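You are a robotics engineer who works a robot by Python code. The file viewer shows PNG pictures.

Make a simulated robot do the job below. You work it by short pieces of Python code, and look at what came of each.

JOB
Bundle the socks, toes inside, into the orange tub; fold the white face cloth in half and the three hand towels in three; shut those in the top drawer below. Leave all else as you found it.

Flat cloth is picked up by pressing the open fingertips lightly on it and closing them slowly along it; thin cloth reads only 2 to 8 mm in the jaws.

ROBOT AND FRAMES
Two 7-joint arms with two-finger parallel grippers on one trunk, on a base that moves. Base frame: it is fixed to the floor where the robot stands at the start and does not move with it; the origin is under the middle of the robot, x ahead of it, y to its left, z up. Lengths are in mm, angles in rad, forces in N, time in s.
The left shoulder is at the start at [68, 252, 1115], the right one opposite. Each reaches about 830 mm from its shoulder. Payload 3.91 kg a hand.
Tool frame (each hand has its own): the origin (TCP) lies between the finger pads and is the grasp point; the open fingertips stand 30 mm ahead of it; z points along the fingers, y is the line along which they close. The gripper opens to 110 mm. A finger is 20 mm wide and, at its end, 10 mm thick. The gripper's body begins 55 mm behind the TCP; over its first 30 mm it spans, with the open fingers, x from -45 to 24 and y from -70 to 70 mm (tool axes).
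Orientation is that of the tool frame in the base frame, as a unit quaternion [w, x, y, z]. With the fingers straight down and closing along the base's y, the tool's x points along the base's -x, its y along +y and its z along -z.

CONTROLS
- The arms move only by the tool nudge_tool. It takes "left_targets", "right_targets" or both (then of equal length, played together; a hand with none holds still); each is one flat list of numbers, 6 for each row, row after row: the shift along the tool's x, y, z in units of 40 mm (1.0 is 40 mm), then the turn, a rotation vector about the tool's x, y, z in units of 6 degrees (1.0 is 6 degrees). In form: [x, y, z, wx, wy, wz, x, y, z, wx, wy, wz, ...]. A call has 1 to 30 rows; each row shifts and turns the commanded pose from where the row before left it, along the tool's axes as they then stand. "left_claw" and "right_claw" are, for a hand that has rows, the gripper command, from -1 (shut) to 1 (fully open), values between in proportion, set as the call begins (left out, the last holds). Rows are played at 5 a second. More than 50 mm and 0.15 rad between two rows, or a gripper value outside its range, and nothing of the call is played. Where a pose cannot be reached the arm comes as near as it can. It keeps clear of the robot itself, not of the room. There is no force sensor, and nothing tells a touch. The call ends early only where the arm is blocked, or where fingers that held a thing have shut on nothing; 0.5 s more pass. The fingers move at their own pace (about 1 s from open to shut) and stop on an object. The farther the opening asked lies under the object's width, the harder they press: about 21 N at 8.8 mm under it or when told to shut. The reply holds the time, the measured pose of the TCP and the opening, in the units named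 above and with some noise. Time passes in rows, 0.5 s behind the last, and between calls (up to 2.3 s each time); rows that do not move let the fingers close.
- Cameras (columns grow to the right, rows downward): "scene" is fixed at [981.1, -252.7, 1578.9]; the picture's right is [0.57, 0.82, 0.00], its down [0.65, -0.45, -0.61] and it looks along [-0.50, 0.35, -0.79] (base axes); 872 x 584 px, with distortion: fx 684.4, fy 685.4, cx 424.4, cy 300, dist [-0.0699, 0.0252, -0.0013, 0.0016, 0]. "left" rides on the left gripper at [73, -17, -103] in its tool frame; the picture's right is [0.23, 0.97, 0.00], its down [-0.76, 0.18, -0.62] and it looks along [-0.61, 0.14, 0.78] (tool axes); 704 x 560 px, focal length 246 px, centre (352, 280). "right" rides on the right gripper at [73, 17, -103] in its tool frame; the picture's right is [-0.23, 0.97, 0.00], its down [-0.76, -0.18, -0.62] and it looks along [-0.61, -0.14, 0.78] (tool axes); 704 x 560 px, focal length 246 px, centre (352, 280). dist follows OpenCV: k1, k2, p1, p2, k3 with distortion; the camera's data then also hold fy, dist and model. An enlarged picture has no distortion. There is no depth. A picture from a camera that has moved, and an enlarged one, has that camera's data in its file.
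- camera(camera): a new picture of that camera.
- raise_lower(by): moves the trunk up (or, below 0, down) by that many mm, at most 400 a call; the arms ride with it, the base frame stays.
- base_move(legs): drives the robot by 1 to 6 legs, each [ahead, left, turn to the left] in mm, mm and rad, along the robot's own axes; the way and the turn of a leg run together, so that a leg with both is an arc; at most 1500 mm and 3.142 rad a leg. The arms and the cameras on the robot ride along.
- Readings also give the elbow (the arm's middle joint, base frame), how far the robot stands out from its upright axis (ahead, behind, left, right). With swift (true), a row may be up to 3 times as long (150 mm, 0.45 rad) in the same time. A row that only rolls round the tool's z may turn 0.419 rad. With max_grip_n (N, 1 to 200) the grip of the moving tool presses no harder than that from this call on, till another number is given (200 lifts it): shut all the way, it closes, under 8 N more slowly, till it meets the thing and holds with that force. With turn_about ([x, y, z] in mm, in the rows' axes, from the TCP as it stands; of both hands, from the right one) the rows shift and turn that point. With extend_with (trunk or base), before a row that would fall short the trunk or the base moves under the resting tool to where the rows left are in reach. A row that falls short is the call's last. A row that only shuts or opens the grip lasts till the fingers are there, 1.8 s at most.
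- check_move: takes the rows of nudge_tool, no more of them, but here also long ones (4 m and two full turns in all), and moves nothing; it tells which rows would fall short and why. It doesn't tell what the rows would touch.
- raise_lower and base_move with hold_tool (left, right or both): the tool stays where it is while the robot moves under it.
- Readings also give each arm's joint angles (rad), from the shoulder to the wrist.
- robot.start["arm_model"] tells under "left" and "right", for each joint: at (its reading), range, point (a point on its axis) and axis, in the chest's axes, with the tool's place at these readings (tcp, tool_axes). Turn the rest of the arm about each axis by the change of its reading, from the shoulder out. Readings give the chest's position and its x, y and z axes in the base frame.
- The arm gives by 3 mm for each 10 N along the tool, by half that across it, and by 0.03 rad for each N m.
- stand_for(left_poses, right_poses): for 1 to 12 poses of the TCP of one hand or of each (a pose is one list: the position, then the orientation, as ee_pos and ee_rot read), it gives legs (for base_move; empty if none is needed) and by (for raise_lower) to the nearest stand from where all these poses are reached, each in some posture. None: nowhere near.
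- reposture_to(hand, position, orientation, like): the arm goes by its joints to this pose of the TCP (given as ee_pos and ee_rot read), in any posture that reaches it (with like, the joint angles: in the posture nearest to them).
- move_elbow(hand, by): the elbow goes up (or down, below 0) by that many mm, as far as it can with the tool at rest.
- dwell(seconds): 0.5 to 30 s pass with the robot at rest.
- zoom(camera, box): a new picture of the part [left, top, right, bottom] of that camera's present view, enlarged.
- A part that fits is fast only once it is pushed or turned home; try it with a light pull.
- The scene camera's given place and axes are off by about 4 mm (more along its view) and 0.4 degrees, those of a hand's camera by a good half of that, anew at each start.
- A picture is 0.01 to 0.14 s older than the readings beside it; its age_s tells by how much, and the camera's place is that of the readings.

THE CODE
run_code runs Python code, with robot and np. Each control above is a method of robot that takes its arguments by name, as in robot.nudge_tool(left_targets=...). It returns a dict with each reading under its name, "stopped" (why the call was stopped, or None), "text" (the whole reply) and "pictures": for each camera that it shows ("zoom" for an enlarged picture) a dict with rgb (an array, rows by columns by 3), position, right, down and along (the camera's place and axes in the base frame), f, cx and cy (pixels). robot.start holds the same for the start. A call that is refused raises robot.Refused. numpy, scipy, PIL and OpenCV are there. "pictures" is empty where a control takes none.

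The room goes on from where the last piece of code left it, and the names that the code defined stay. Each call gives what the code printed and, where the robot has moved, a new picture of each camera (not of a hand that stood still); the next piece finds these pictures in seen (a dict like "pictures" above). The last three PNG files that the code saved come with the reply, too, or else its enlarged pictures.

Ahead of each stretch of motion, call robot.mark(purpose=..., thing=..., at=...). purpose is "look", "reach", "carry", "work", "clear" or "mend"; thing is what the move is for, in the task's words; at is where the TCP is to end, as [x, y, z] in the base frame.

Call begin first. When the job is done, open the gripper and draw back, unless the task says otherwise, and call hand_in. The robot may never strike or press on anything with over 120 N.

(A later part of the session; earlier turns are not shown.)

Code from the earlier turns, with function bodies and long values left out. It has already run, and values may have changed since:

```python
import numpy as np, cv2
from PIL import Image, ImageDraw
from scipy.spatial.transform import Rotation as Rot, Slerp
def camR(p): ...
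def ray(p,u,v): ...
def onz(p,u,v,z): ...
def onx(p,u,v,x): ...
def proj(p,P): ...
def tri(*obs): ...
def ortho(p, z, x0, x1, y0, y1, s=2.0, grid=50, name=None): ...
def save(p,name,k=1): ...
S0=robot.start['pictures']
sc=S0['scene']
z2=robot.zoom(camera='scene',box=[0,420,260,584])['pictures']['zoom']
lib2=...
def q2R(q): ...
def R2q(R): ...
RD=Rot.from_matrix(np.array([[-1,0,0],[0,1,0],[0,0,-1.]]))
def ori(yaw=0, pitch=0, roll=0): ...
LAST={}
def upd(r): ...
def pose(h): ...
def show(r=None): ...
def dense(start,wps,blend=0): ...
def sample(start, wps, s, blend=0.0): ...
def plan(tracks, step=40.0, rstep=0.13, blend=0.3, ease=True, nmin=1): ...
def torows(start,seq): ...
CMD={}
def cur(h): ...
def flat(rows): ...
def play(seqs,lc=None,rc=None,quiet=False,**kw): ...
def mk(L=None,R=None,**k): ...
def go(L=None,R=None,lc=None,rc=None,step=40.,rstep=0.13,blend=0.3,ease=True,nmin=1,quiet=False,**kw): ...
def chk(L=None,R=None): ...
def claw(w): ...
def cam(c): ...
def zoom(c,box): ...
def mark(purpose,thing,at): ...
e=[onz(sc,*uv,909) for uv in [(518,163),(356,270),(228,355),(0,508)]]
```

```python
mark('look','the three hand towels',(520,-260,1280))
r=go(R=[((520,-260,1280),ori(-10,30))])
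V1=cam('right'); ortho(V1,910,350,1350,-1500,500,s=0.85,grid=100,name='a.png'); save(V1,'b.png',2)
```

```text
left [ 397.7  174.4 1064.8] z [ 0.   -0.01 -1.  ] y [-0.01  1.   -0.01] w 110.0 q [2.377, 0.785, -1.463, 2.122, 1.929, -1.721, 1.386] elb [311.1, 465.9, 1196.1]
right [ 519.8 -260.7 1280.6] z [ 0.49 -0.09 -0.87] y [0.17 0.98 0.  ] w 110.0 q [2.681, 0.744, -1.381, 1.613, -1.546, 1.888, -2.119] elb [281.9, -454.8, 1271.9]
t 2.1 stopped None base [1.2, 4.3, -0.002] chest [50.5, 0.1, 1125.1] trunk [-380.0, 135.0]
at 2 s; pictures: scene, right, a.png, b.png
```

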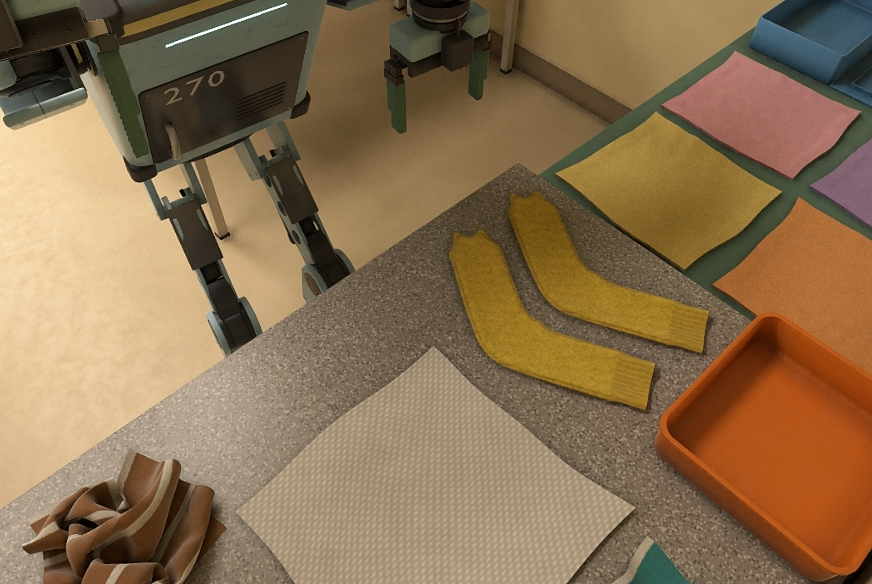

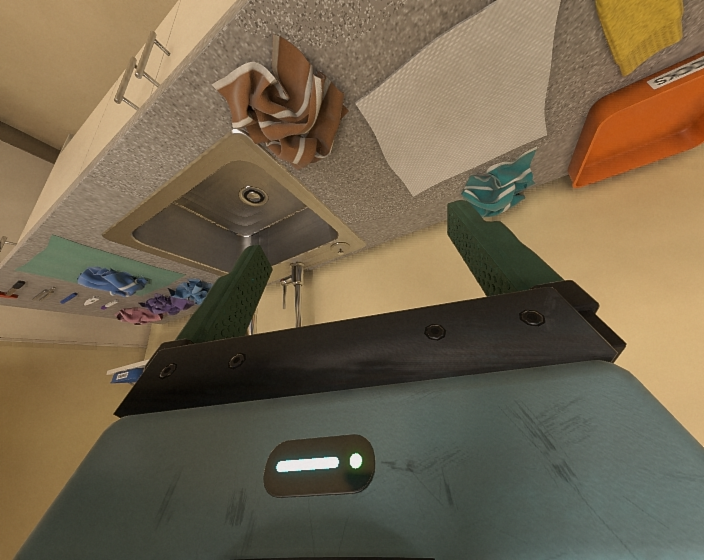

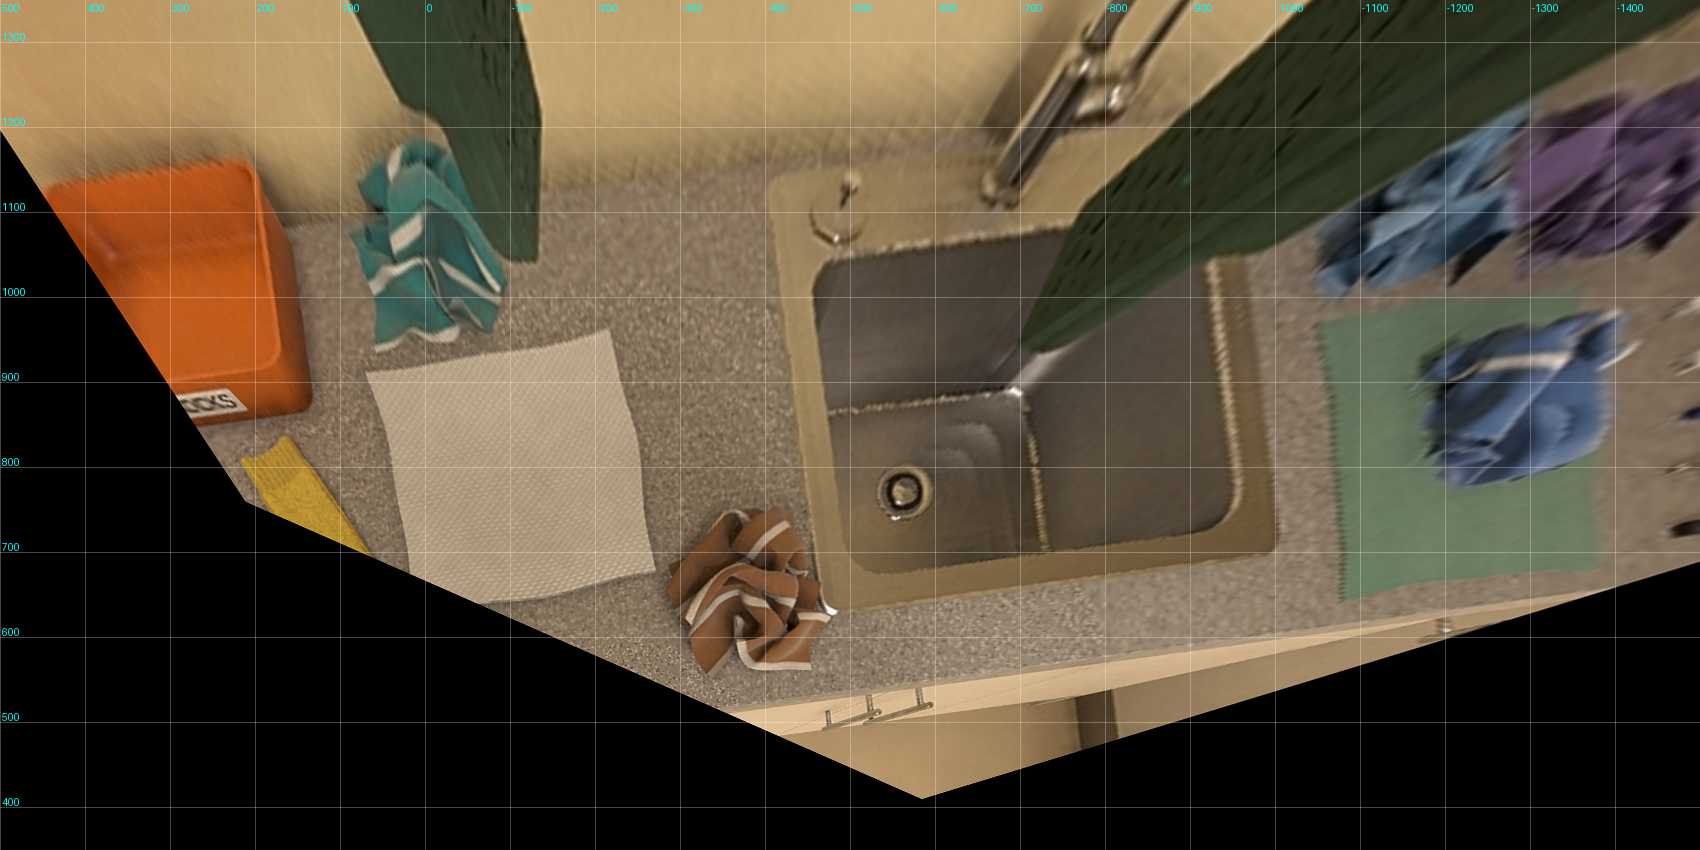

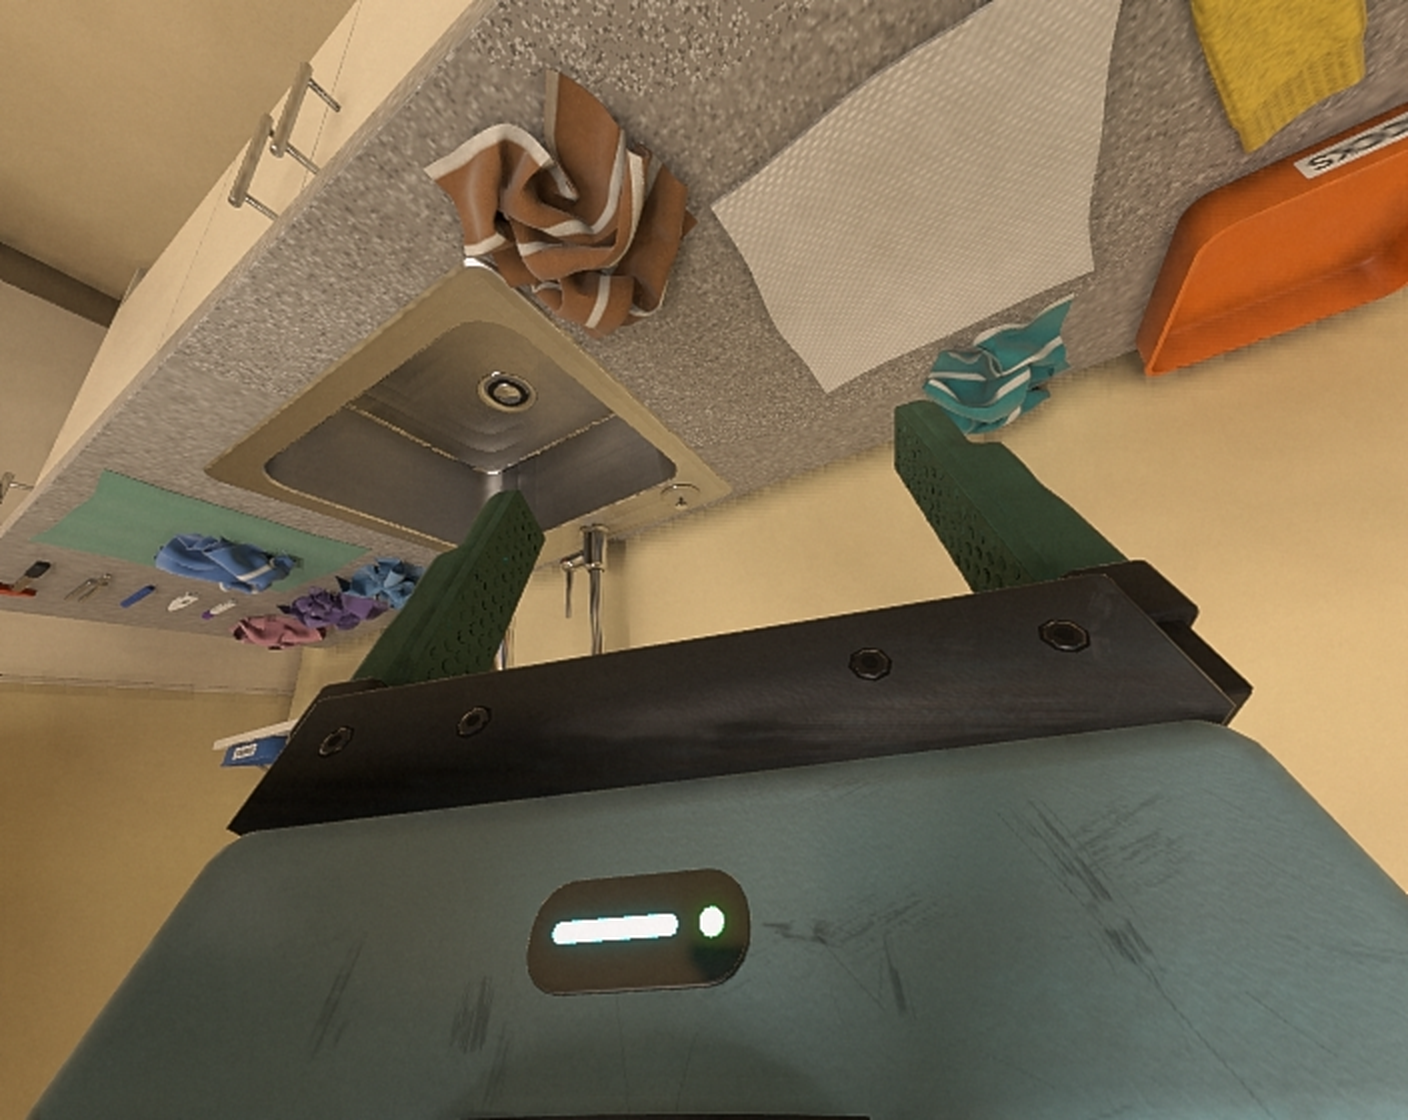

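```python
za=zoom('right',[0,215,230,400]); zb=zoom('right',[430,120,570,235]); zc=zoom('right',[195,20,370,180])
```

```text
at 2 s; pictures: 013_zoom.png, 014_zoom.png, 015_zoom.png
```

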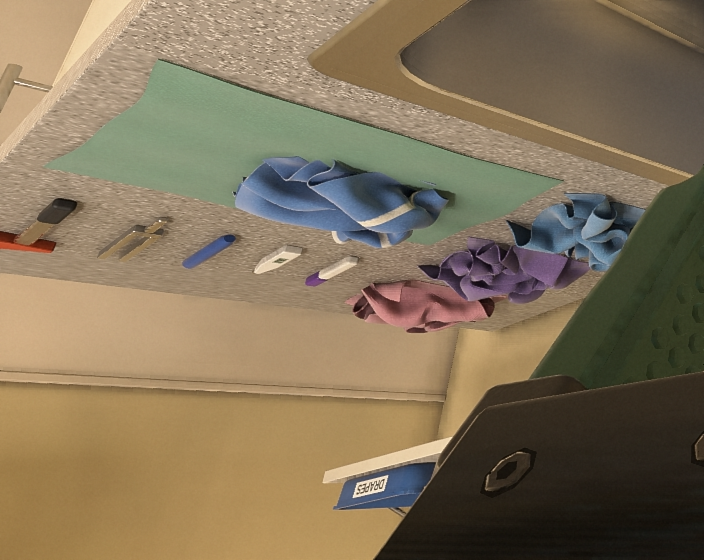

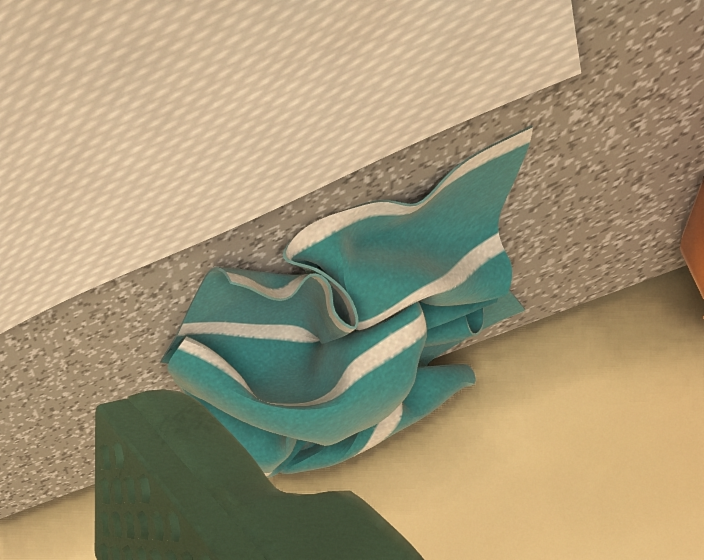

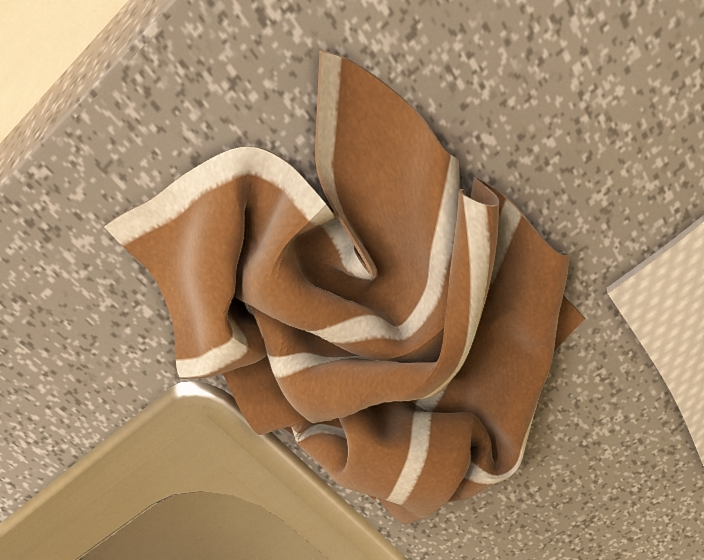

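```python
zd=zoom('right',[65,245,215,340]); ze=zoom('left',[520,300,704,500]); zf=zoom('right',[90,330,190,410])
```

```text
at 2 s; pictures: 016_zoom.png, 017_zoom.png, 018_zoom.png
```

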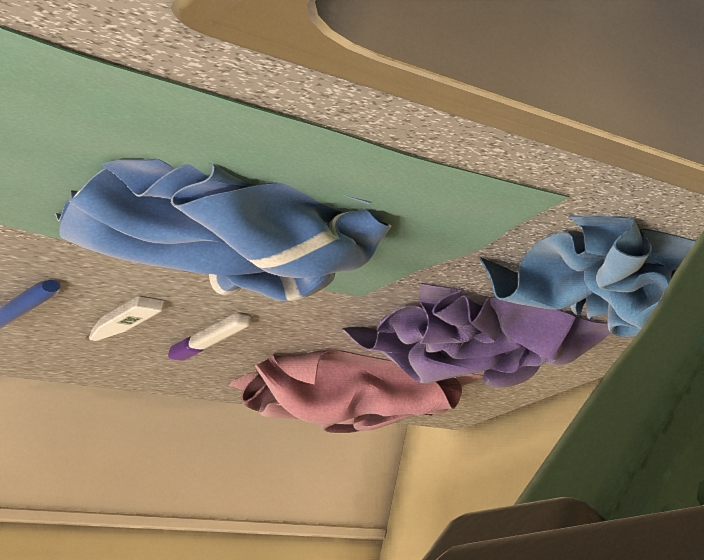

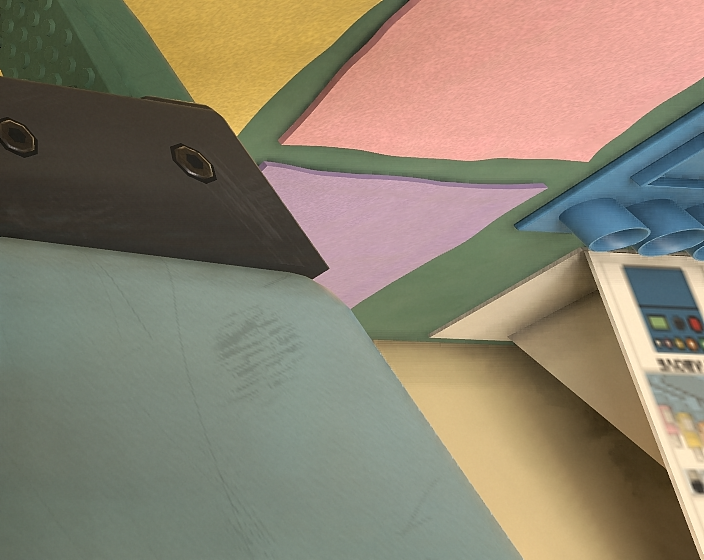

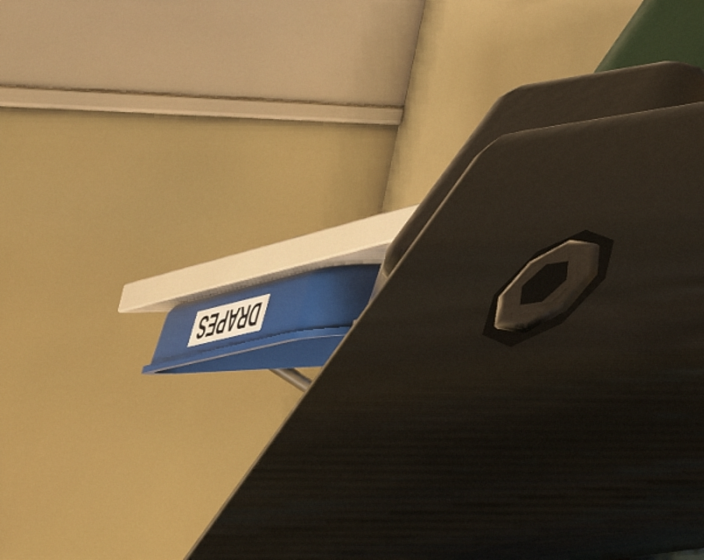

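```python
zg=zoom('scene',[100,90,400,370])
for P in [(790,180,939),(900,200,939),(1000,0,960),(1060,0,960)]:
    r=robot.stand_for(left_poses=[list(P)+R2q(ori(8))],right_poses=[[520,100,939]+R2q(ori(8))]); print(P,r['text'][:400])
```

```text
(790, 180, 939) legs: [[225.0, 0.0, 0.0]]
by: 0.0
(900, 200, 939) legs: [[225.0, 75.0, 0.0], [0.0, 0.0, -0.262]]
by: 0.0
(1000, 0, 960) legs: None
by: None
(1060, 0, 960) legs: None
by: None
at 2 s; pictures: scene, 019_zoom.png
```

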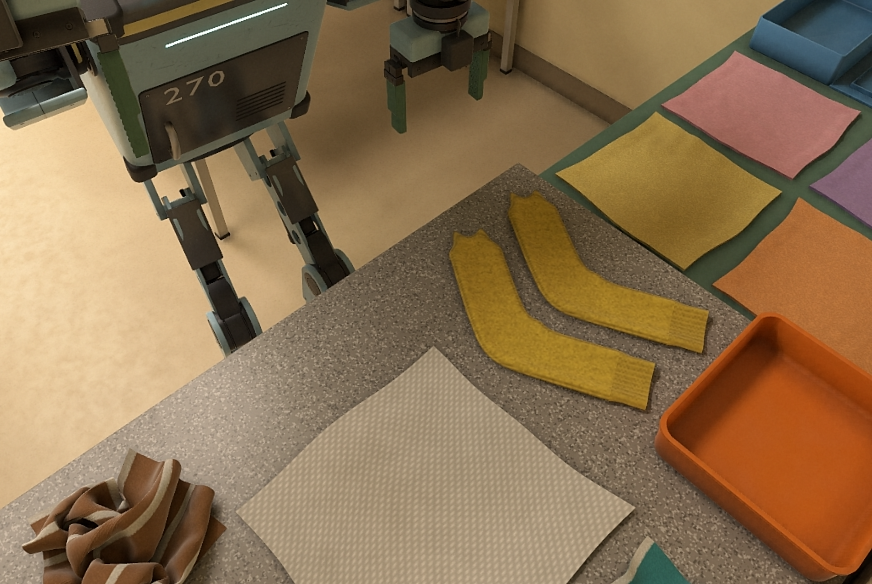

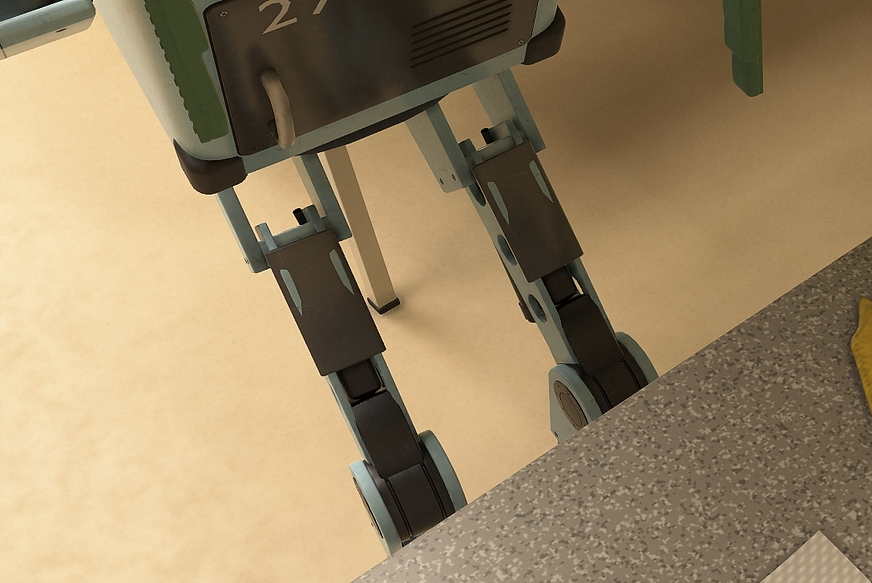

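```python
def sym(p,a,b,y0=4.):
    o,d=ray(p,*a); o2,d2=ray(p,*b)
    o2=o2*[1,-1,1]+[0,2*y0,0]; d2=d2*[1,-1,1]
    t=np.linalg.lstsq(np.stack([d,-d2],1),o2-o,rcond=None)[0]
    return (o+d*t[0]).round(0),(o2+d2*t[1]).round(0)
print('knee',sym(zg,(400,470),(600,372)))
print('thigh plate low',sym(zg,(353,364),(557,267)))
print('thigh plate top',sym(zg,(299,241),(501,154)))
print('belly corner',sym(zg,(215,180),(545,48)))
lib3=r'''
from scipy.optimize import least_squares
AM=robot.start['arm_model']
def rod(a,t):
    K=np.array([[0,-a[2],a[1]],[a[2],0,-a[0]],[-a[1],a[0],0]]); return np.eye(3)+np.sin(t)*K+(1-np.cos(t))*K@K
def fkc(h,q):
    m=AM[h]; R=np.eye(3); t=np.zeros(3); pts=[]
    for i in range(7):
        a=np.array(m['axis'][i]); a=a/np.linalg.norm(a); c=np.array(m['point'][i]); pts.append(R@c+t)
        Ri=rod(a,q[i]-m['at'][i]); t=t+R@(c-Ri@c); R=R@Ri
    return R@np.array(m['tcp'])+t, R@np.array(m['tool_axes']).T, np.array(pts)
def chest(): return np.array(LAST['chest position'],float), np.array(LAST['chest axes'],float).T
def fk(h,q,ch=None):
    c,A=ch or chest(); p,R,pts=fkc(h,q); return c+A@p, A@R, c+pts@A.T
def ik(h,P,R,q0=None,ch=None,w=0.3):
    q0=np.array(q0 if q0 is not None else LAST[h+'_joint angles'],float); rg=np.array(AM[h]['range']); Rm=R.as_matrix()
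    def f(q):
        p,M,_=fk(h,q,ch); return np.r_[p-P,200*Rot.from_matrix(Rm.T@M).as_rotvec(),w*(q-q0)]
    s=least_squares(f,np.clip(q0,rg[:,0]+.03,rg[:,1]-.03),bounds=(rg[:,0]+.02,rg[:,1]-.02))
    return s.x,np.linalg.norm(s.fun[:6])
def chest_at(x,y,th):
    c,A=chest(); b=LAST['robot x, y, heading']; Rz=rod([0,0,1],th-b[2])
    return np.array([x,y,0])+Rz@(c-np.array([b[0],b[1],0])), Rz@A
'''
open('lib3.py','w').write(lib3); exec(lib3)
for h in('left','right'):
    p,M,pts=fk(h,LAST[h+'_joint angles']); print(p.round(1),LAST[h+'_ee_pos']); print(pts.round(0))
print(LAST['stands out'])
```

```text
knee (array([  60., -112.,  433.]), array([  61., -112.,  432.]))
thigh plate low (array([   5., -109.,  542.]), array([   3., -109.,  544.]))
thigh plate top (array([ -73., -103.,  642.]), array([ -74., -103.,  643.]))
belly corner (array([ -37., -154.,  771.]), array([ -38., -154.,  771.]))
[ 397.5  174.3 1064.8] [397.7, 174.4, 1064.8]
[[  68.  182. 1116.]
 [  68.  252. 1116.]
 [ 135.  323. 1137.]
 [ 312.  466. 1196.]
 [ 357.  378. 1222.]
 [ 397.  175. 1255.]
 [ 397.  175. 1200.]]
[ 519.9 -260.9 1280.1] [519.8, -260.7, 1280.6]
[[  68. -182. 1116.]
 [  68. -252. 1116.]
 [ 128. -319. 1158.]
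 [ 282. -456. 1272.]
 [ 341. -401. 1336.]
 [ 426. -244. 1445.]
 [ 453. -249. 1397.]]
[550.0, 300.0, 530.0, 530.0]
at 2 s; pictures: none, as the robot has not moved
```

```python
lib4=r'''
TH=np.radians(7.77); O=np.array([427.2,294.5,909.]); RC=rod([0,0,1],TH)
def C(u,v,h=0): return O+RC@np.array([u,v,h],float)
def toC(P): return (np.array(P,float)-O)@RC
def oc(yaw=0,pitch=0,roll=0): return ori(yaw+np.degrees(TH),pitch,roll)
def pc(p,u,v,h=0): return toC(onz(p,u,v,O[2]+h))
def tric(*obs):
    X,e=tri(*obs); return toC(X).round(1),e
def orthoC(p,h,u0,u1,v0,v1,s=2.0,grid=50,name=None,pts=None):
    q=dict(p); q['position']=toC(p['position'])
    for k in('right','down','along'): q[k]=np.array(p[k])@RC
    im=ortho(q,h,u0,u1,v0,v1,s,grid)
    if pts is not None:
        d=ImageDraw.Draw(im)
        for a in pts:
            x,y=(v1-a[1])*s,(u1-a[0])*s; d.ellipse([x-3,y-3,x+3,y+3],outline=(255,0,0))
    if name: im.save(name)
    return im
def showC():
    for h in('left','right'):
        p,R=pose(h); print(h,'TCP',toC(p).round(1),'tip',toC(p+R.apply([0,0,30])).round(1),'w',LAST[h+'_gripper_width'])
    b=LAST['robot x, y, heading']; print('base',toC([b[0],b[1],0])[:2].round(1),round(b[2]-TH,3))
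'''
open('lib4.py','w').write(lib4); exec(lib4)
zs=zoom('scene',[400,140,780,440])
orthoC(zs,4,0,460,-330,20,s=2.5,name='a.png')
im=orthoC(V1,0,-20,680,-1900,20,s=0.9,grid=100,name='b.png')
print('tub rim',tric((sc,660,425),(V1,603,107)), tric((sc,845,578),(V1,576,186)))
print('white',tric((sc,236,512),(V1,356,104)),tric((sc,635,509),(V1,547,135)))
print('teal corner',tric((sc,648,536),(zb,532,128)))
print('brown',tric((z2,446,110),(zc,319,50)),tric((z2,99,347),(zc,105,228)),tric((z2,761,367),(zc,584,318)))
showC()
```

```text
tub rim (array([ 399.1, -222.1,   36. ]), [2.4, 2.4]) (array([ 605.3, -227.9,   53.4]), [3.7, 3.7])
white (array([ 169.9, -592.6,    9.2]), [0.4, 0.4]) (array([ 434.7, -296.2,   13.1]), [2.5, 2.5])
teal corner (array([ 460.1, -308.4,   10.3]), [1.6, 1.6])
brown (array([  36.2, -640. ,   10.5]), [0.3, 0.3]) (array([  32.5, -757.4,    4.9]), [0.8, 0.8]) (array([ 175.8, -608.8,    4.8]), [0.1, 0.1])
left TCP [ -45.5 -115.   155.8] tip [ -45.4 -115.3  125.8] w 110.0
right TCP [  16.7 -562.6  371.6] tip [  31.  -567.2  345.6] w 110.0
base [-461.3 -229.9] -0.138
at 2 s; pictures: a.png, b.png
```

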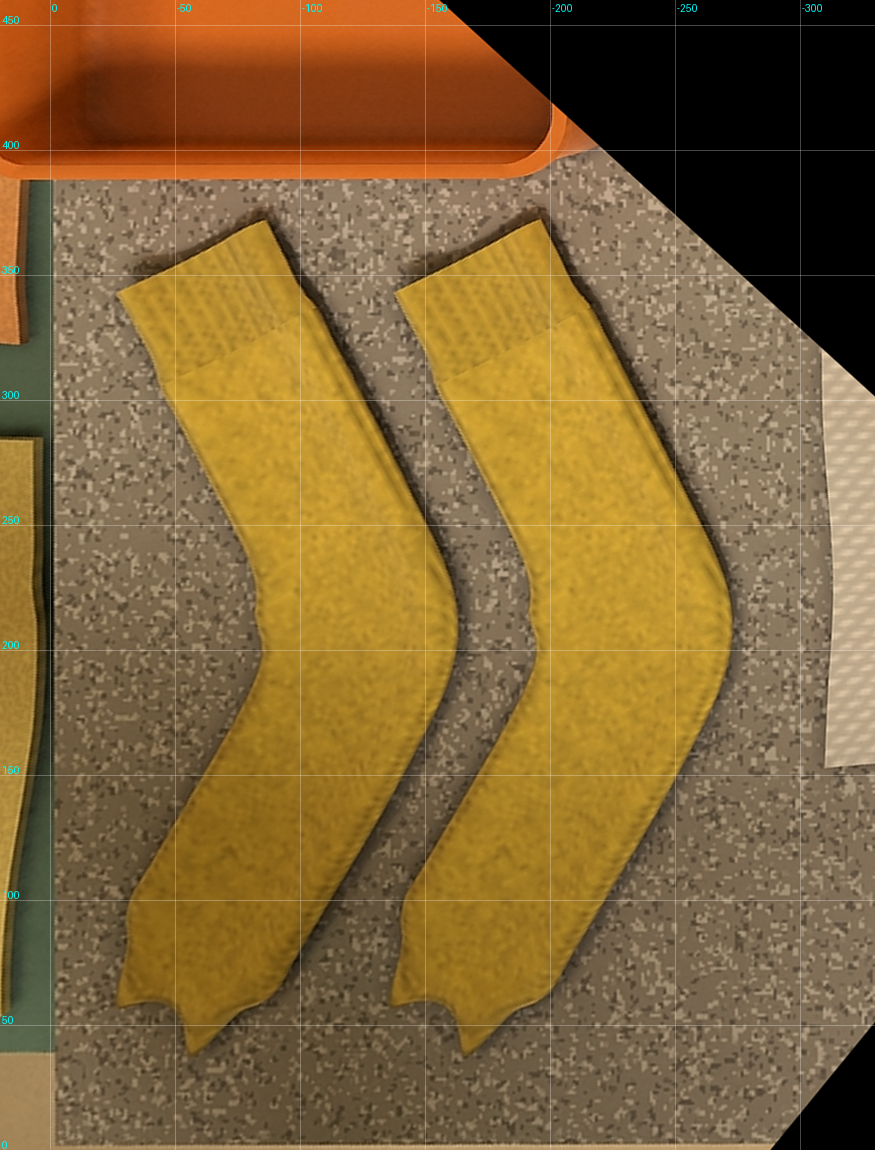

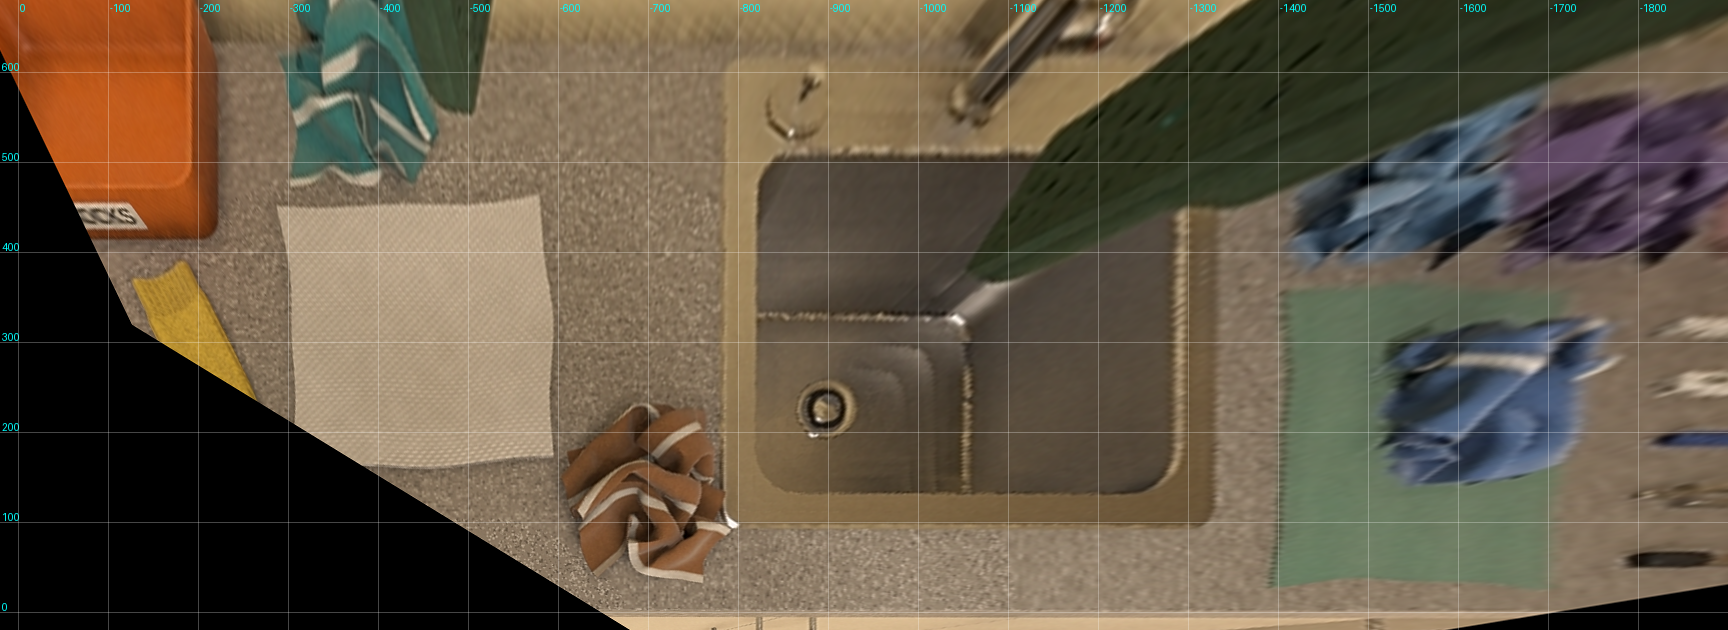

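```python
def test(stand,seqs,verbose=True):
    b=C(stand[0],stand[1]); ch=chest_at(b[0],b[1],TH+(stand[2] if len(stand)>2 else 0))
    for h,ps in seqs.items():
        q=np.array(robot.start[h+'_joint angles']); rg=np.array(AM[h]['range'])
        for (u,v,z),o in ps:
            q,e=ik(h,C(u,v,z),oc(*o),q,ch); m=np.minimum(q-rg[:,0],rg[:,1]-q); _,_,pts=fk(h,q,ch)
            print(h,(u,v,z),o,'err %.1f'%e,'marg %.2f j%d'%(m.min(),m.argmin()+1),q.round(2),'elb',toC(pts[3]).round(0))
seqs={'right':[((88,-178,32),(66,0,0)),((88,-178,130),(66,0,0)),((88,-68,36),(66,0,0)),((260,-100,60),(66,0,0)),((420,-570,30),(0,15,0)),((170,-570,35),(0,15,0))],
      'left':[((330,-182,32),(-66,0,0)),((330,-182,130),(-66,0,0)),((330,-72,36),(-66,0,0)),((150,-100,70),(-66,0,0)),((200,-110,40),(0,20,0)),((500,-115,130),(0,30,0)),((500,-115,50),(0,30,0)),((420,-320,30),(0,15,0)),((170,-320,35),(0,15,0))]}
for st in [(-270,-280),(-260,-350)]:
    print(st); test(st,seqs)
```

```text
(-270, -280)
right (88, -178, 32) (66, 0, 0) err 0.0 marg 0.34 j2 [ 2.17 -0.06 -1.61  1.73 -1.48  1.51 -2.5 ] elb [ 126. -484.  238.]
right (88, -178, 130) (66, 0, 0) err 0.0 marg 0.34 j2 [ 2.31 -0.07 -1.45  1.67 -1.32  1.65 -2.53] elb [ 117. -484.  289.]
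right (88, -68, 36) (66, 0, 0) err 5.1 marg 0.02 j2 [ 2.14 -0.38 -1.57  1.3  -1.51  1.55 -2.61] elb [  94. -384.  226.]
right (260, -100, 60) (66, 0, 0) err 29.6 marg 0.02 j7 [ 2.15 -0.35 -1.54  0.87 -1.57  1.56 -2.98] elb [  99. -394.  231.]
right (420, -570, 30) (0, 15, 0) err 0.0 marg 0.40 j7 [ 2.07  0.6  -1.56  1.12 -1.71  1.36 -2.6 ] elb [  90. -698.  208.]
right (170, -570, 35) (0, 15, 0) err 0.0 marg 0.24 j4 [ 2.09  1.17 -1.55  2.27 -1.78  1.48 -2.03] elb [ -45. -831.  210.]
left (330, -182, 32) (-66, 0, 0) err 0.0 marg 0.46 j6 [ 2.14  0.32 -1.64  1.25  1.64 -1.55 -0.23] elb [121.  45. 226.]
left (330, -182, 130) (-66, 0, 0) err 0.0 marg 0.30 j6 [ 2.28  0.29 -1.57  1.18  1.73 -1.7  -0.26] elb [116.  36. 275.]
left (330, -72, 36) (-66, 0, 0) err 0.0 marg 0.45 j6 [ 2.15  0.57 -1.64  1.36  1.64 -1.56 -0.37] elb [ 91. 124. 227.]
left (150, -100, 70) (-66, 0, 0) err 0.0 marg 0.39 j4 [ 2.25  0.81 -1.6   2.13  1.73 -1.59  0.16] elb [ 43. 189. 250.]
left (200, -110, 40) (0, 20, 0) err 0.0 marg 0.33 j4 [ 2.1   0.8  -1.57  2.19  1.26 -1.52  1.39] elb [ 49. 186. 214.]
left (500, -115, 130) (0, 30, 0) err 0.0 marg 0.61 j2 [ 2.19  0.21 -1.5   0.72  1.31 -1.27  0.53] elb [126.   8. 248.]
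left (500, -115, 50) (0, 30, 0) err 0.0 marg 0.64 j2 [ 2.07  0.24 -1.54  0.79  1.26 -1.15  0.6 ] elb [127.  18. 208.]
left (420, -320, 30) (0, 15, 0) err 0.0 marg 0.05 j2 [ 2.07 -0.35 -1.49  0.24  1.34 -1.37  0.6 ] elb [  99. -174.  209.]
left (170, -320, 35) (0, 15, 0) err 0.0 marg 0.34 j6 [ 2.04  0.15 -1.51  1.85  1.3  -1.67  1.68] elb [130. -12. 199.]
(-260, -350)
right (88, -178, 32) (66, 0, 0) err 0.0 marg 0.12 j2 [ 2.18 -0.28 -1.62  1.49 -1.46  1.5  -2.53] elb [ 117. -485.  239.]
right (88, -178, 130) (66, 0, 0) err 0.0 marg 0.12 j2 [ 2.33 -0.28 -1.45  1.42 -1.33  1.65 -2.56] elb [ 108. -485.  289.]
right (88, -68, 36) (66, 0, 0) err 56.2 marg 0.02 j2 [ 2.13 -0.38 -1.57  1.33 -1.53  1.37 -2.58] elb [ 104. -454.  223.]
right (260, -100, 60) (66, 0, 0) err 57.6 marg 0.02 j2 [ 2.16 -0.38 -1.56  0.89 -1.53  1.41 -2.98] elb [ 104. -454.  233.]
right (420, -570, 30) (0, 15, 0) err 0.0 marg 0.56 j7 [ 2.12  0.5  -1.65  1.19 -1.68  1.34 -2.44] elb [ 113. -740.  221.]
right (170, -570, 35) (0, 15, 0) err 0.0 marg 0.21 j4 [ 2.17  0.96 -1.64  2.3  -1.78  1.48 -1.79] elb [  21. -862.  226.]
left (330, -182, 32) (-66, 0, 0) err 0.0 marg 0.45 j6 [ 2.14  0.51 -1.63  1.39  1.64 -1.55 -0.27] elb [111.  35. 226.]
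left (330, -182, 130) (-66, 0, 0) err 0.0 marg 0.29 j6 [ 2.28  0.48 -1.57  1.33  1.73 -1.71 -0.3 ] elb [108.  27. 272.]
left (330, -72, 36) (-66, 0, 0) err 0.0 marg 0.44 j6 [ 2.15  0.73 -1.64  1.42  1.63 -1.57 -0.47] elb [ 73.  99. 226.]
left (150, -100, 70) (-66, 0, 0) err 0.0 marg 0.32 j4 [ 2.25  1.03 -1.6   2.19  1.72 -1.62  0.  ] elb [ -1. 169. 240.]
left (200, -110, 40) (0, 20, 0) err 0.0 marg 0.26 j4 [ 2.1   1.03 -1.56  2.26  1.27 -1.47  1.24] elb [  2. 169. 213.]
left (500, -115, 130) (0, 30, 0) err 0.0 marg 0.74 j6 [ 2.18  0.4  -1.5   0.88  1.33 -1.27  0.5 ] elb [122.  -1. 245.]
left (500, -115, 50) (0, 30, 0) err 0.0 marg 0.82 j2 [ 2.07  0.42 -1.53  0.93  1.28 -1.15  0.56] elb [122.   8. 206.]
left (420, -320, 30) (0, 15, 0) err 0.0 marg 0.45 j2 [ 2.07  0.05 -1.55  0.88  1.36 -1.41  0.84] elb [ 140. -115.  208.]
left (170, -320, 35) (0, 15, 0) err 0.0 marg 0.39 j6 [ 2.08  0.36 -1.55  2.06  1.34 -1.62  1.68] elb [128. -11. 212.]
at 2 s; pictures: none, as the robot has not moved
```

```python
def legto(u,v,dth=0):
    b=LAST['robot x, y, heading']; T=C(u,v); d=rod([0,0,1],-b[2])@np.array([T[0]-b[0],T[1]-b[1],0])
    return [float(d[0]),float(d[1]),float(TH+dth-b[2])]
def drive(legs,**k):
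    r=upd(robot.base_move(legs=legs,**k)); CMD.clear(); print(r['stopped']); showC(); print(LAST['chest position'],LAST['stands out']); return r
leg=legto(-285,-200); print(leg)
mark('reach','socks',C(160,-60,156))
r=drive([leg]); show()
```

```text
[170.54866026849118, 53.84636389560332, 0.1376120828799594]
None
left TCP [108.5 -17.5 156.2] tip [108.6 -17.7 126.2] w 110.0
right TCP [ 230.2 -452.1  371.7] tip [ 245.  -454.6  345.7] w 110.0
base [-289.3 -192.6] -0.003
[216.7, 72.0, 1125.2] [550.0, 300.0, 530.0, 530.0]
left [ 537.1  291.8 1065.2] z [ 0.   -0.01 -1.  ] y [-0.14  0.99 -0.01] w 110.0 q [2.377, 0.785, -1.463, 2.122, 1.929, -1.721, 1.386] elb [412.9, 570.0, 1195.9]
right [ 716.4 -122.3 1280.7] z [ 0.5  -0.02 -0.87] y [0.04 1.   0.  ] w 110.0 q [2.681, 0.742, -1.381, 1.613, -1.546, 1.888, -2.117] elb [507.8, -348.2, 1273.1]
t 4.2 stopped None base [166.6, 64.6, 0.133] chest [216.7, 72.0, 1125.2] trunk [-380.0, 134.0]
at 4 s; pictures: scene, right, left
```

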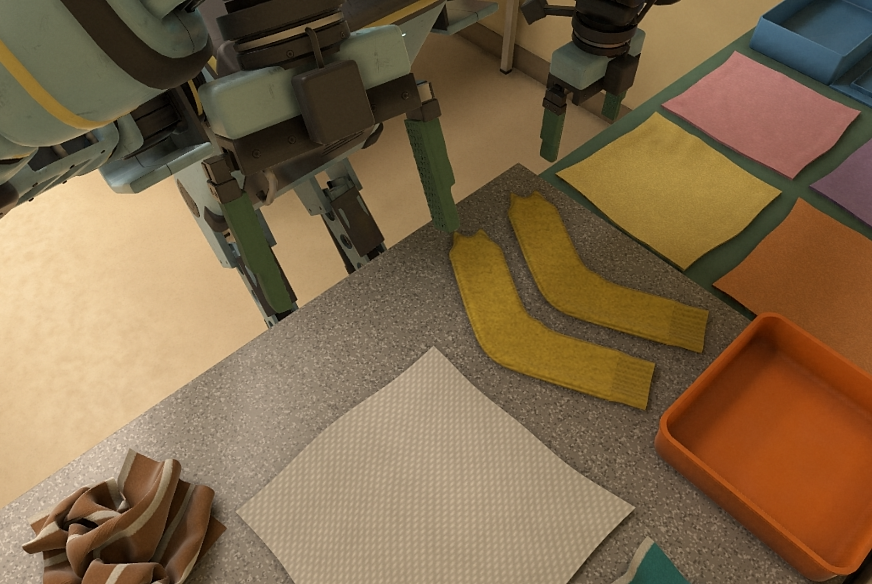

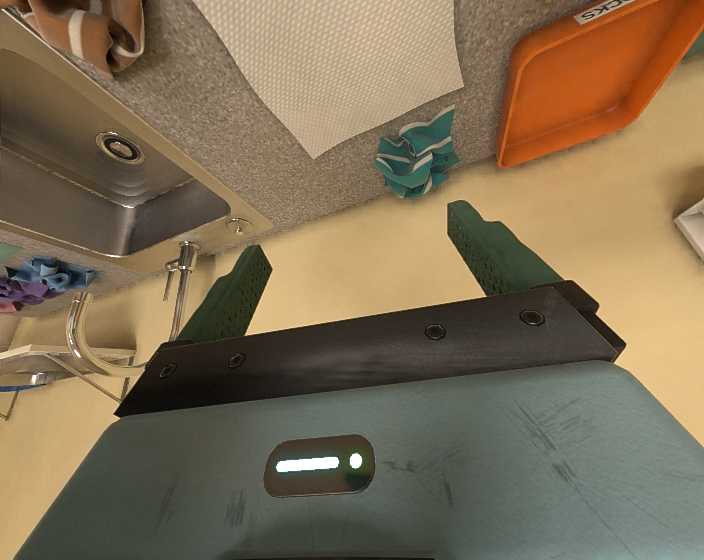

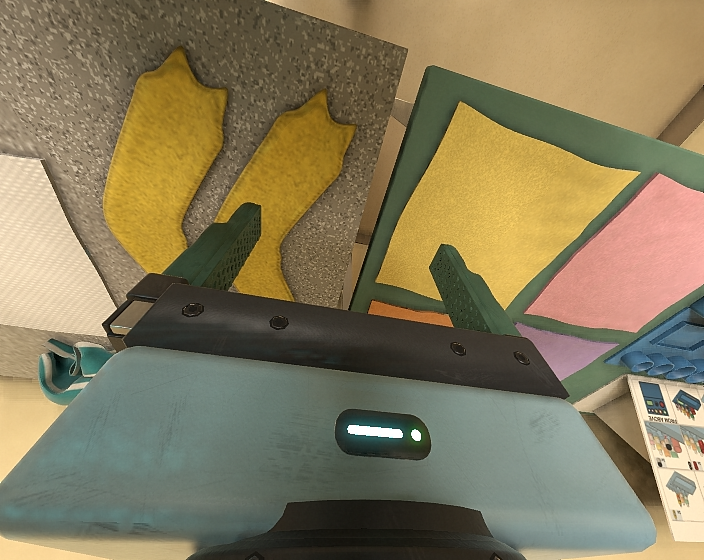

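```python
Lw=[(C(230,-90,140),oc(14)),(C(318,-187,75),oc(27))]
Rw=[(C(130,-280,200),oc(-20,10)),(C(98,-179,75),oc(-29))]
chk(L=Lw+[(C(318,-187,32),oc(27)),(C(318,-77,130),oc(27))],R=Rw+[(C(98,-179,32),oc(-29)),(C(98,-69,130),oc(-29))])
```

```text
every row is in reach
at 4 s; pictures: scene
```

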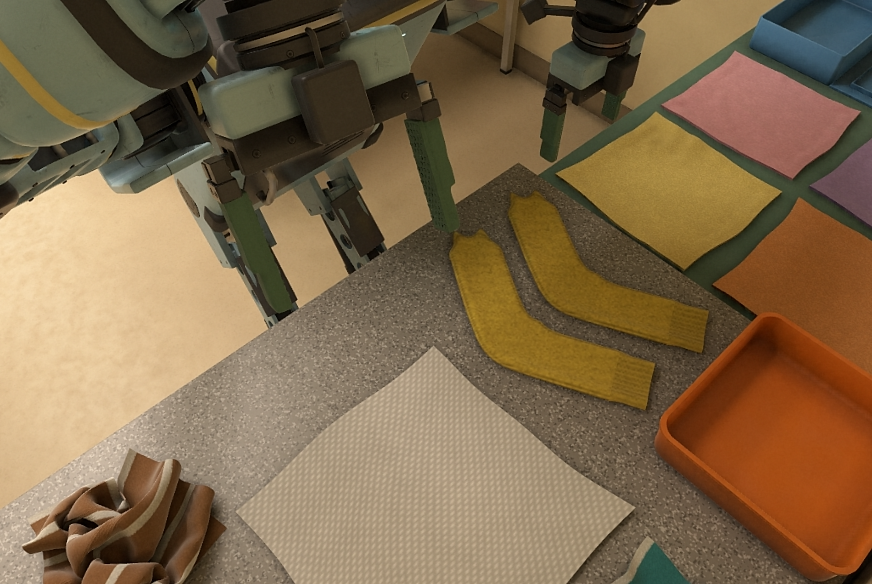

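```python
V2=cam('right'); VL2=cam('left'); teal0=zoom('right',[360,90,480,210])
mark('reach','socks',C(318,-187,32))
r=go(L=Lw,R=Rw,lc=claw(42),rc=claw(42)); showC()
pl=cam('left'); pr=cam('right')
def tips(h):
    p,R=pose(h); w=LAST[h+'_gripper_width']
    return [toC(p+R.apply([0,s*(w/2+5),30])) for s in(-1,1)]
orthoC(pl,6,200,450,-320,-40,s=2.5,name='a.png',pts=tips('left')); orthoC(pr,6,-20,230,-320,-40,s=2.5,name='b.png',pts=tips('right'))
```

```text
left [768.1 152.8 982.8] z [-0.  0. -1.] y [-0.57  0.82  0.  ] w 42.0 q [2.206, 0.03, -1.63, 0.955, 1.716, -1.607, 1.396] elb [531.1, 349.1, 1158.0]
right [549.4 130.7 983.6] z [ 0. -0. -1.] y [0.37 0.93 0.  ] w 41.6 q [2.309, 0.218, -1.627, 1.913, -1.356, 1.492, -0.953] elb [593.9, -173.8, 1192.0]
t 7.0 stopped None base [166.8, 64.7, 0.133] chest [217.3, 72.3, 1124.8] trunk [-380.0, 134.0]
left TCP [ 318.6 -186.5   73.8] tip [ 318.5 -186.4   43.8] w 42.0
right TCP [  98.9 -178.8   74.6] tip [  99.  -178.9   44.6] w 41.6
base [-289.1 -192.5] -0.003
at 7 s; pictures: scene, right, left, a.png, b.png
```

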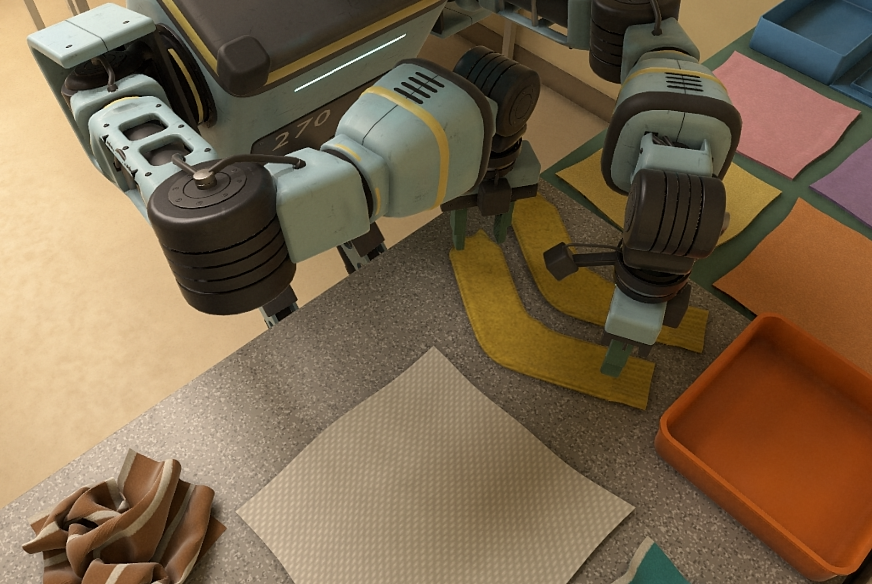

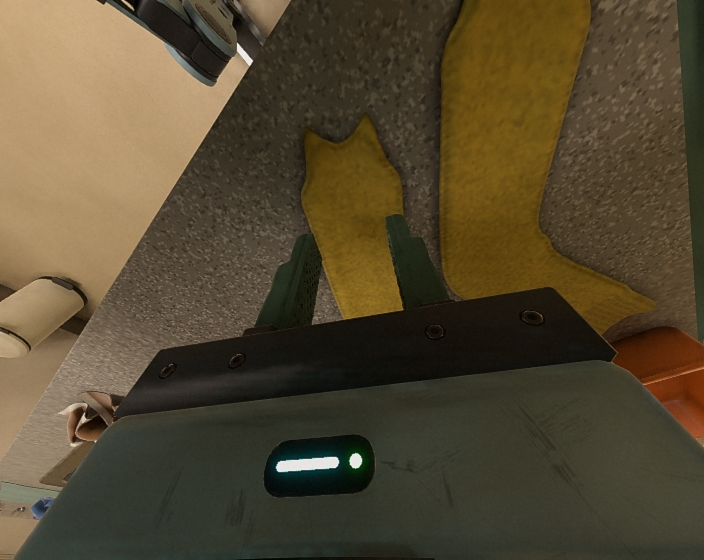

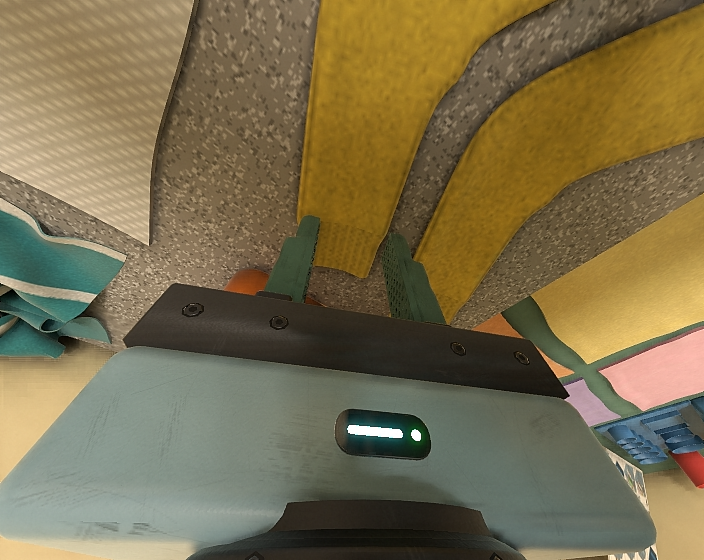

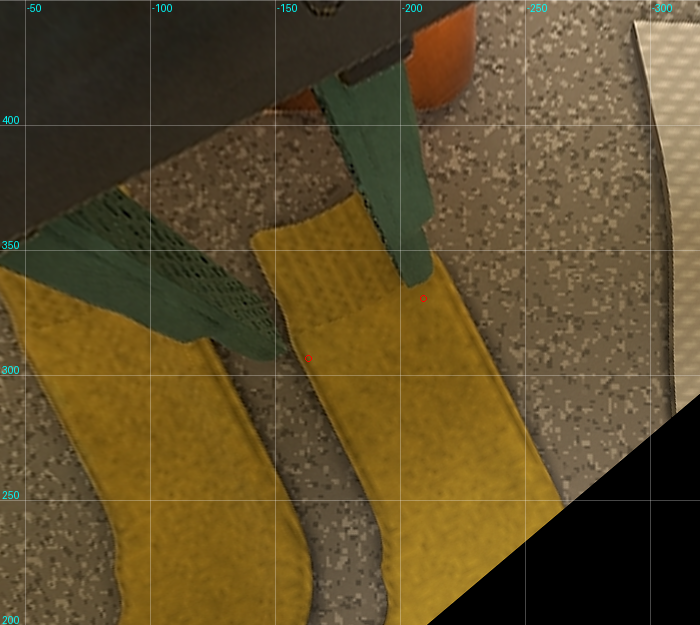

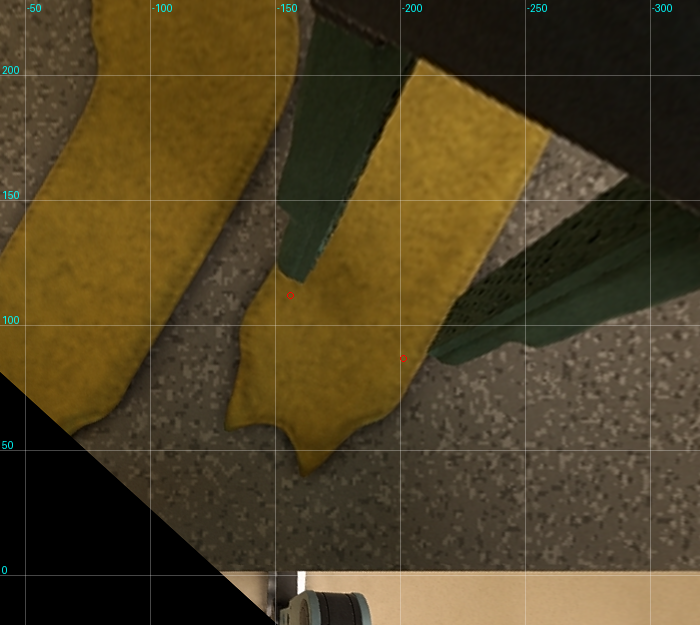

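```python
def shift(pa,pb,h,box,s=1.5):
    A=[np.array(orthoC(p,h,*box,s=s,grid=0).convert('L'),'f4') for p in(pa,pb)]
    A=[cv2.GaussianBlur(a,(0,0),1.2)-cv2.GaussianBlur(a,(0,0),5) for a in A]
    w=cv2.createHanningWindow(A[0].shape[::-1],cv2.CV_32F)
    m=int(22*s); t=A[1][m:-m,m:-m]; c=cv2.matchTemplate(A[0],t,cv2.TM_CCOEFF_NORMED); y,x=np.unravel_index(c.argmax(),c.shape)
    return (round(-(y-m)/s,1),round(-(x-m)/s,1)),round(float(c.max()),2)
for h in(0,4,8,12):
    print(h,'L-scene',shift(pl,zs,h,(290,390,-310,-225)),'R-scene',shift(pr,zs,h,(-5,75,-310,-190)),'R-L2',shift(pr,VL2,h,(-10,60,-160,-70)),'L-V2',shift(pl,V2,h,(370,460,-310,-215)))
print(tric((pl,368,278),(sc,656,364)),tric((pl,150,246),(sc,635,509),(V2,463,88)))
print(tric((pr,367,113),(sc,481,229),(VL2,228,89)),tric((pr,306,128),(sc,454,232),(VL2,181,47)))
```

```text
0 L-scene ((np.float64(7.3), np.float64(-0.7)), 0.47) R-scene ((np.float64(1.3), np.float64(2.7)), 0.94) R-L2 ((np.float64(-16.0), np.float64(-2.7)), 0.33) L-V2 ((np.float64(2.7), np.float64(-2.0)), 0.82)
4 L-scene ((np.float64(4.7), np.float64(2.7)), 0.5) R-scene ((np.float64(-1.3), np.float64(7.3)), 0.94) R-L2 ((np.float64(-15.3), np.float64(-4.0)), 0.35) L-V2 ((np.float64(2.0), np.float64(0.0)), 0.8)
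8 L-scene ((np.float64(2.0), np.float64(5.3)), 0.49) R-scene ((np.float64(-3.3), np.float64(12.7)), 0.92) R-L2 ((np.float64(-14.7), np.float64(-5.3)), 0.33) L-V2 ((np.float64(0.7), np.float64(2.0)), 0.76)
12 L-scene ((np.float64(-0.7), np.float64(8.0)), 0.46) R-scene ((np.float64(-6.0), np.float64(17.3)), 0.78) R-L2 ((np.float64(-14.0), np.float64(-7.3)), 0.28) L-V2 ((np.float64(0.0), np.float64(4.0)), 0.69)
(array([ 347.4, -145. ,   15.8]), [1.4, 1.4]) (array([ 437. , -294.1,    9.3]), [2.8, 3.7, 1.8])
(array([  59.9, -133.3,    2.8]), [3.6, 2.9, 2.8]) (array([  41.2, -165.4,    4.3]), [3.7, 2.9, 3.5])
at 7 s; pictures: none, as the robot has not moved
```

```python
def dev():
    o={}
    for h in CMD: o[h]=((pose(h)[0]-CMD[h][0])@RC).round(1)
    return o
gl=(323,-190); gr=(99,-177)
for h,st in((37,25),(32,5)):
    go(L=[(C(*gl,h),oc(27))],R=[(C(*gr,h),oc(-29))],step=st,quiet=True); print(h,dev())
zoom('left',[250,150,470,325]); zoom('right',[240,140,460,315])
```

```text
37 {'left': array([0.1, 0.6, 0.1]), 'right': array([ 0.9, -0.3, -0.8])}
32 {'left': array([0. , 0.5, 4.6]), 'right': array([ 0.9, -0.1,  2.3])}
at 9 s; pictures: scene, right, left, 039_zoom.png, 040_zoom.png
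```

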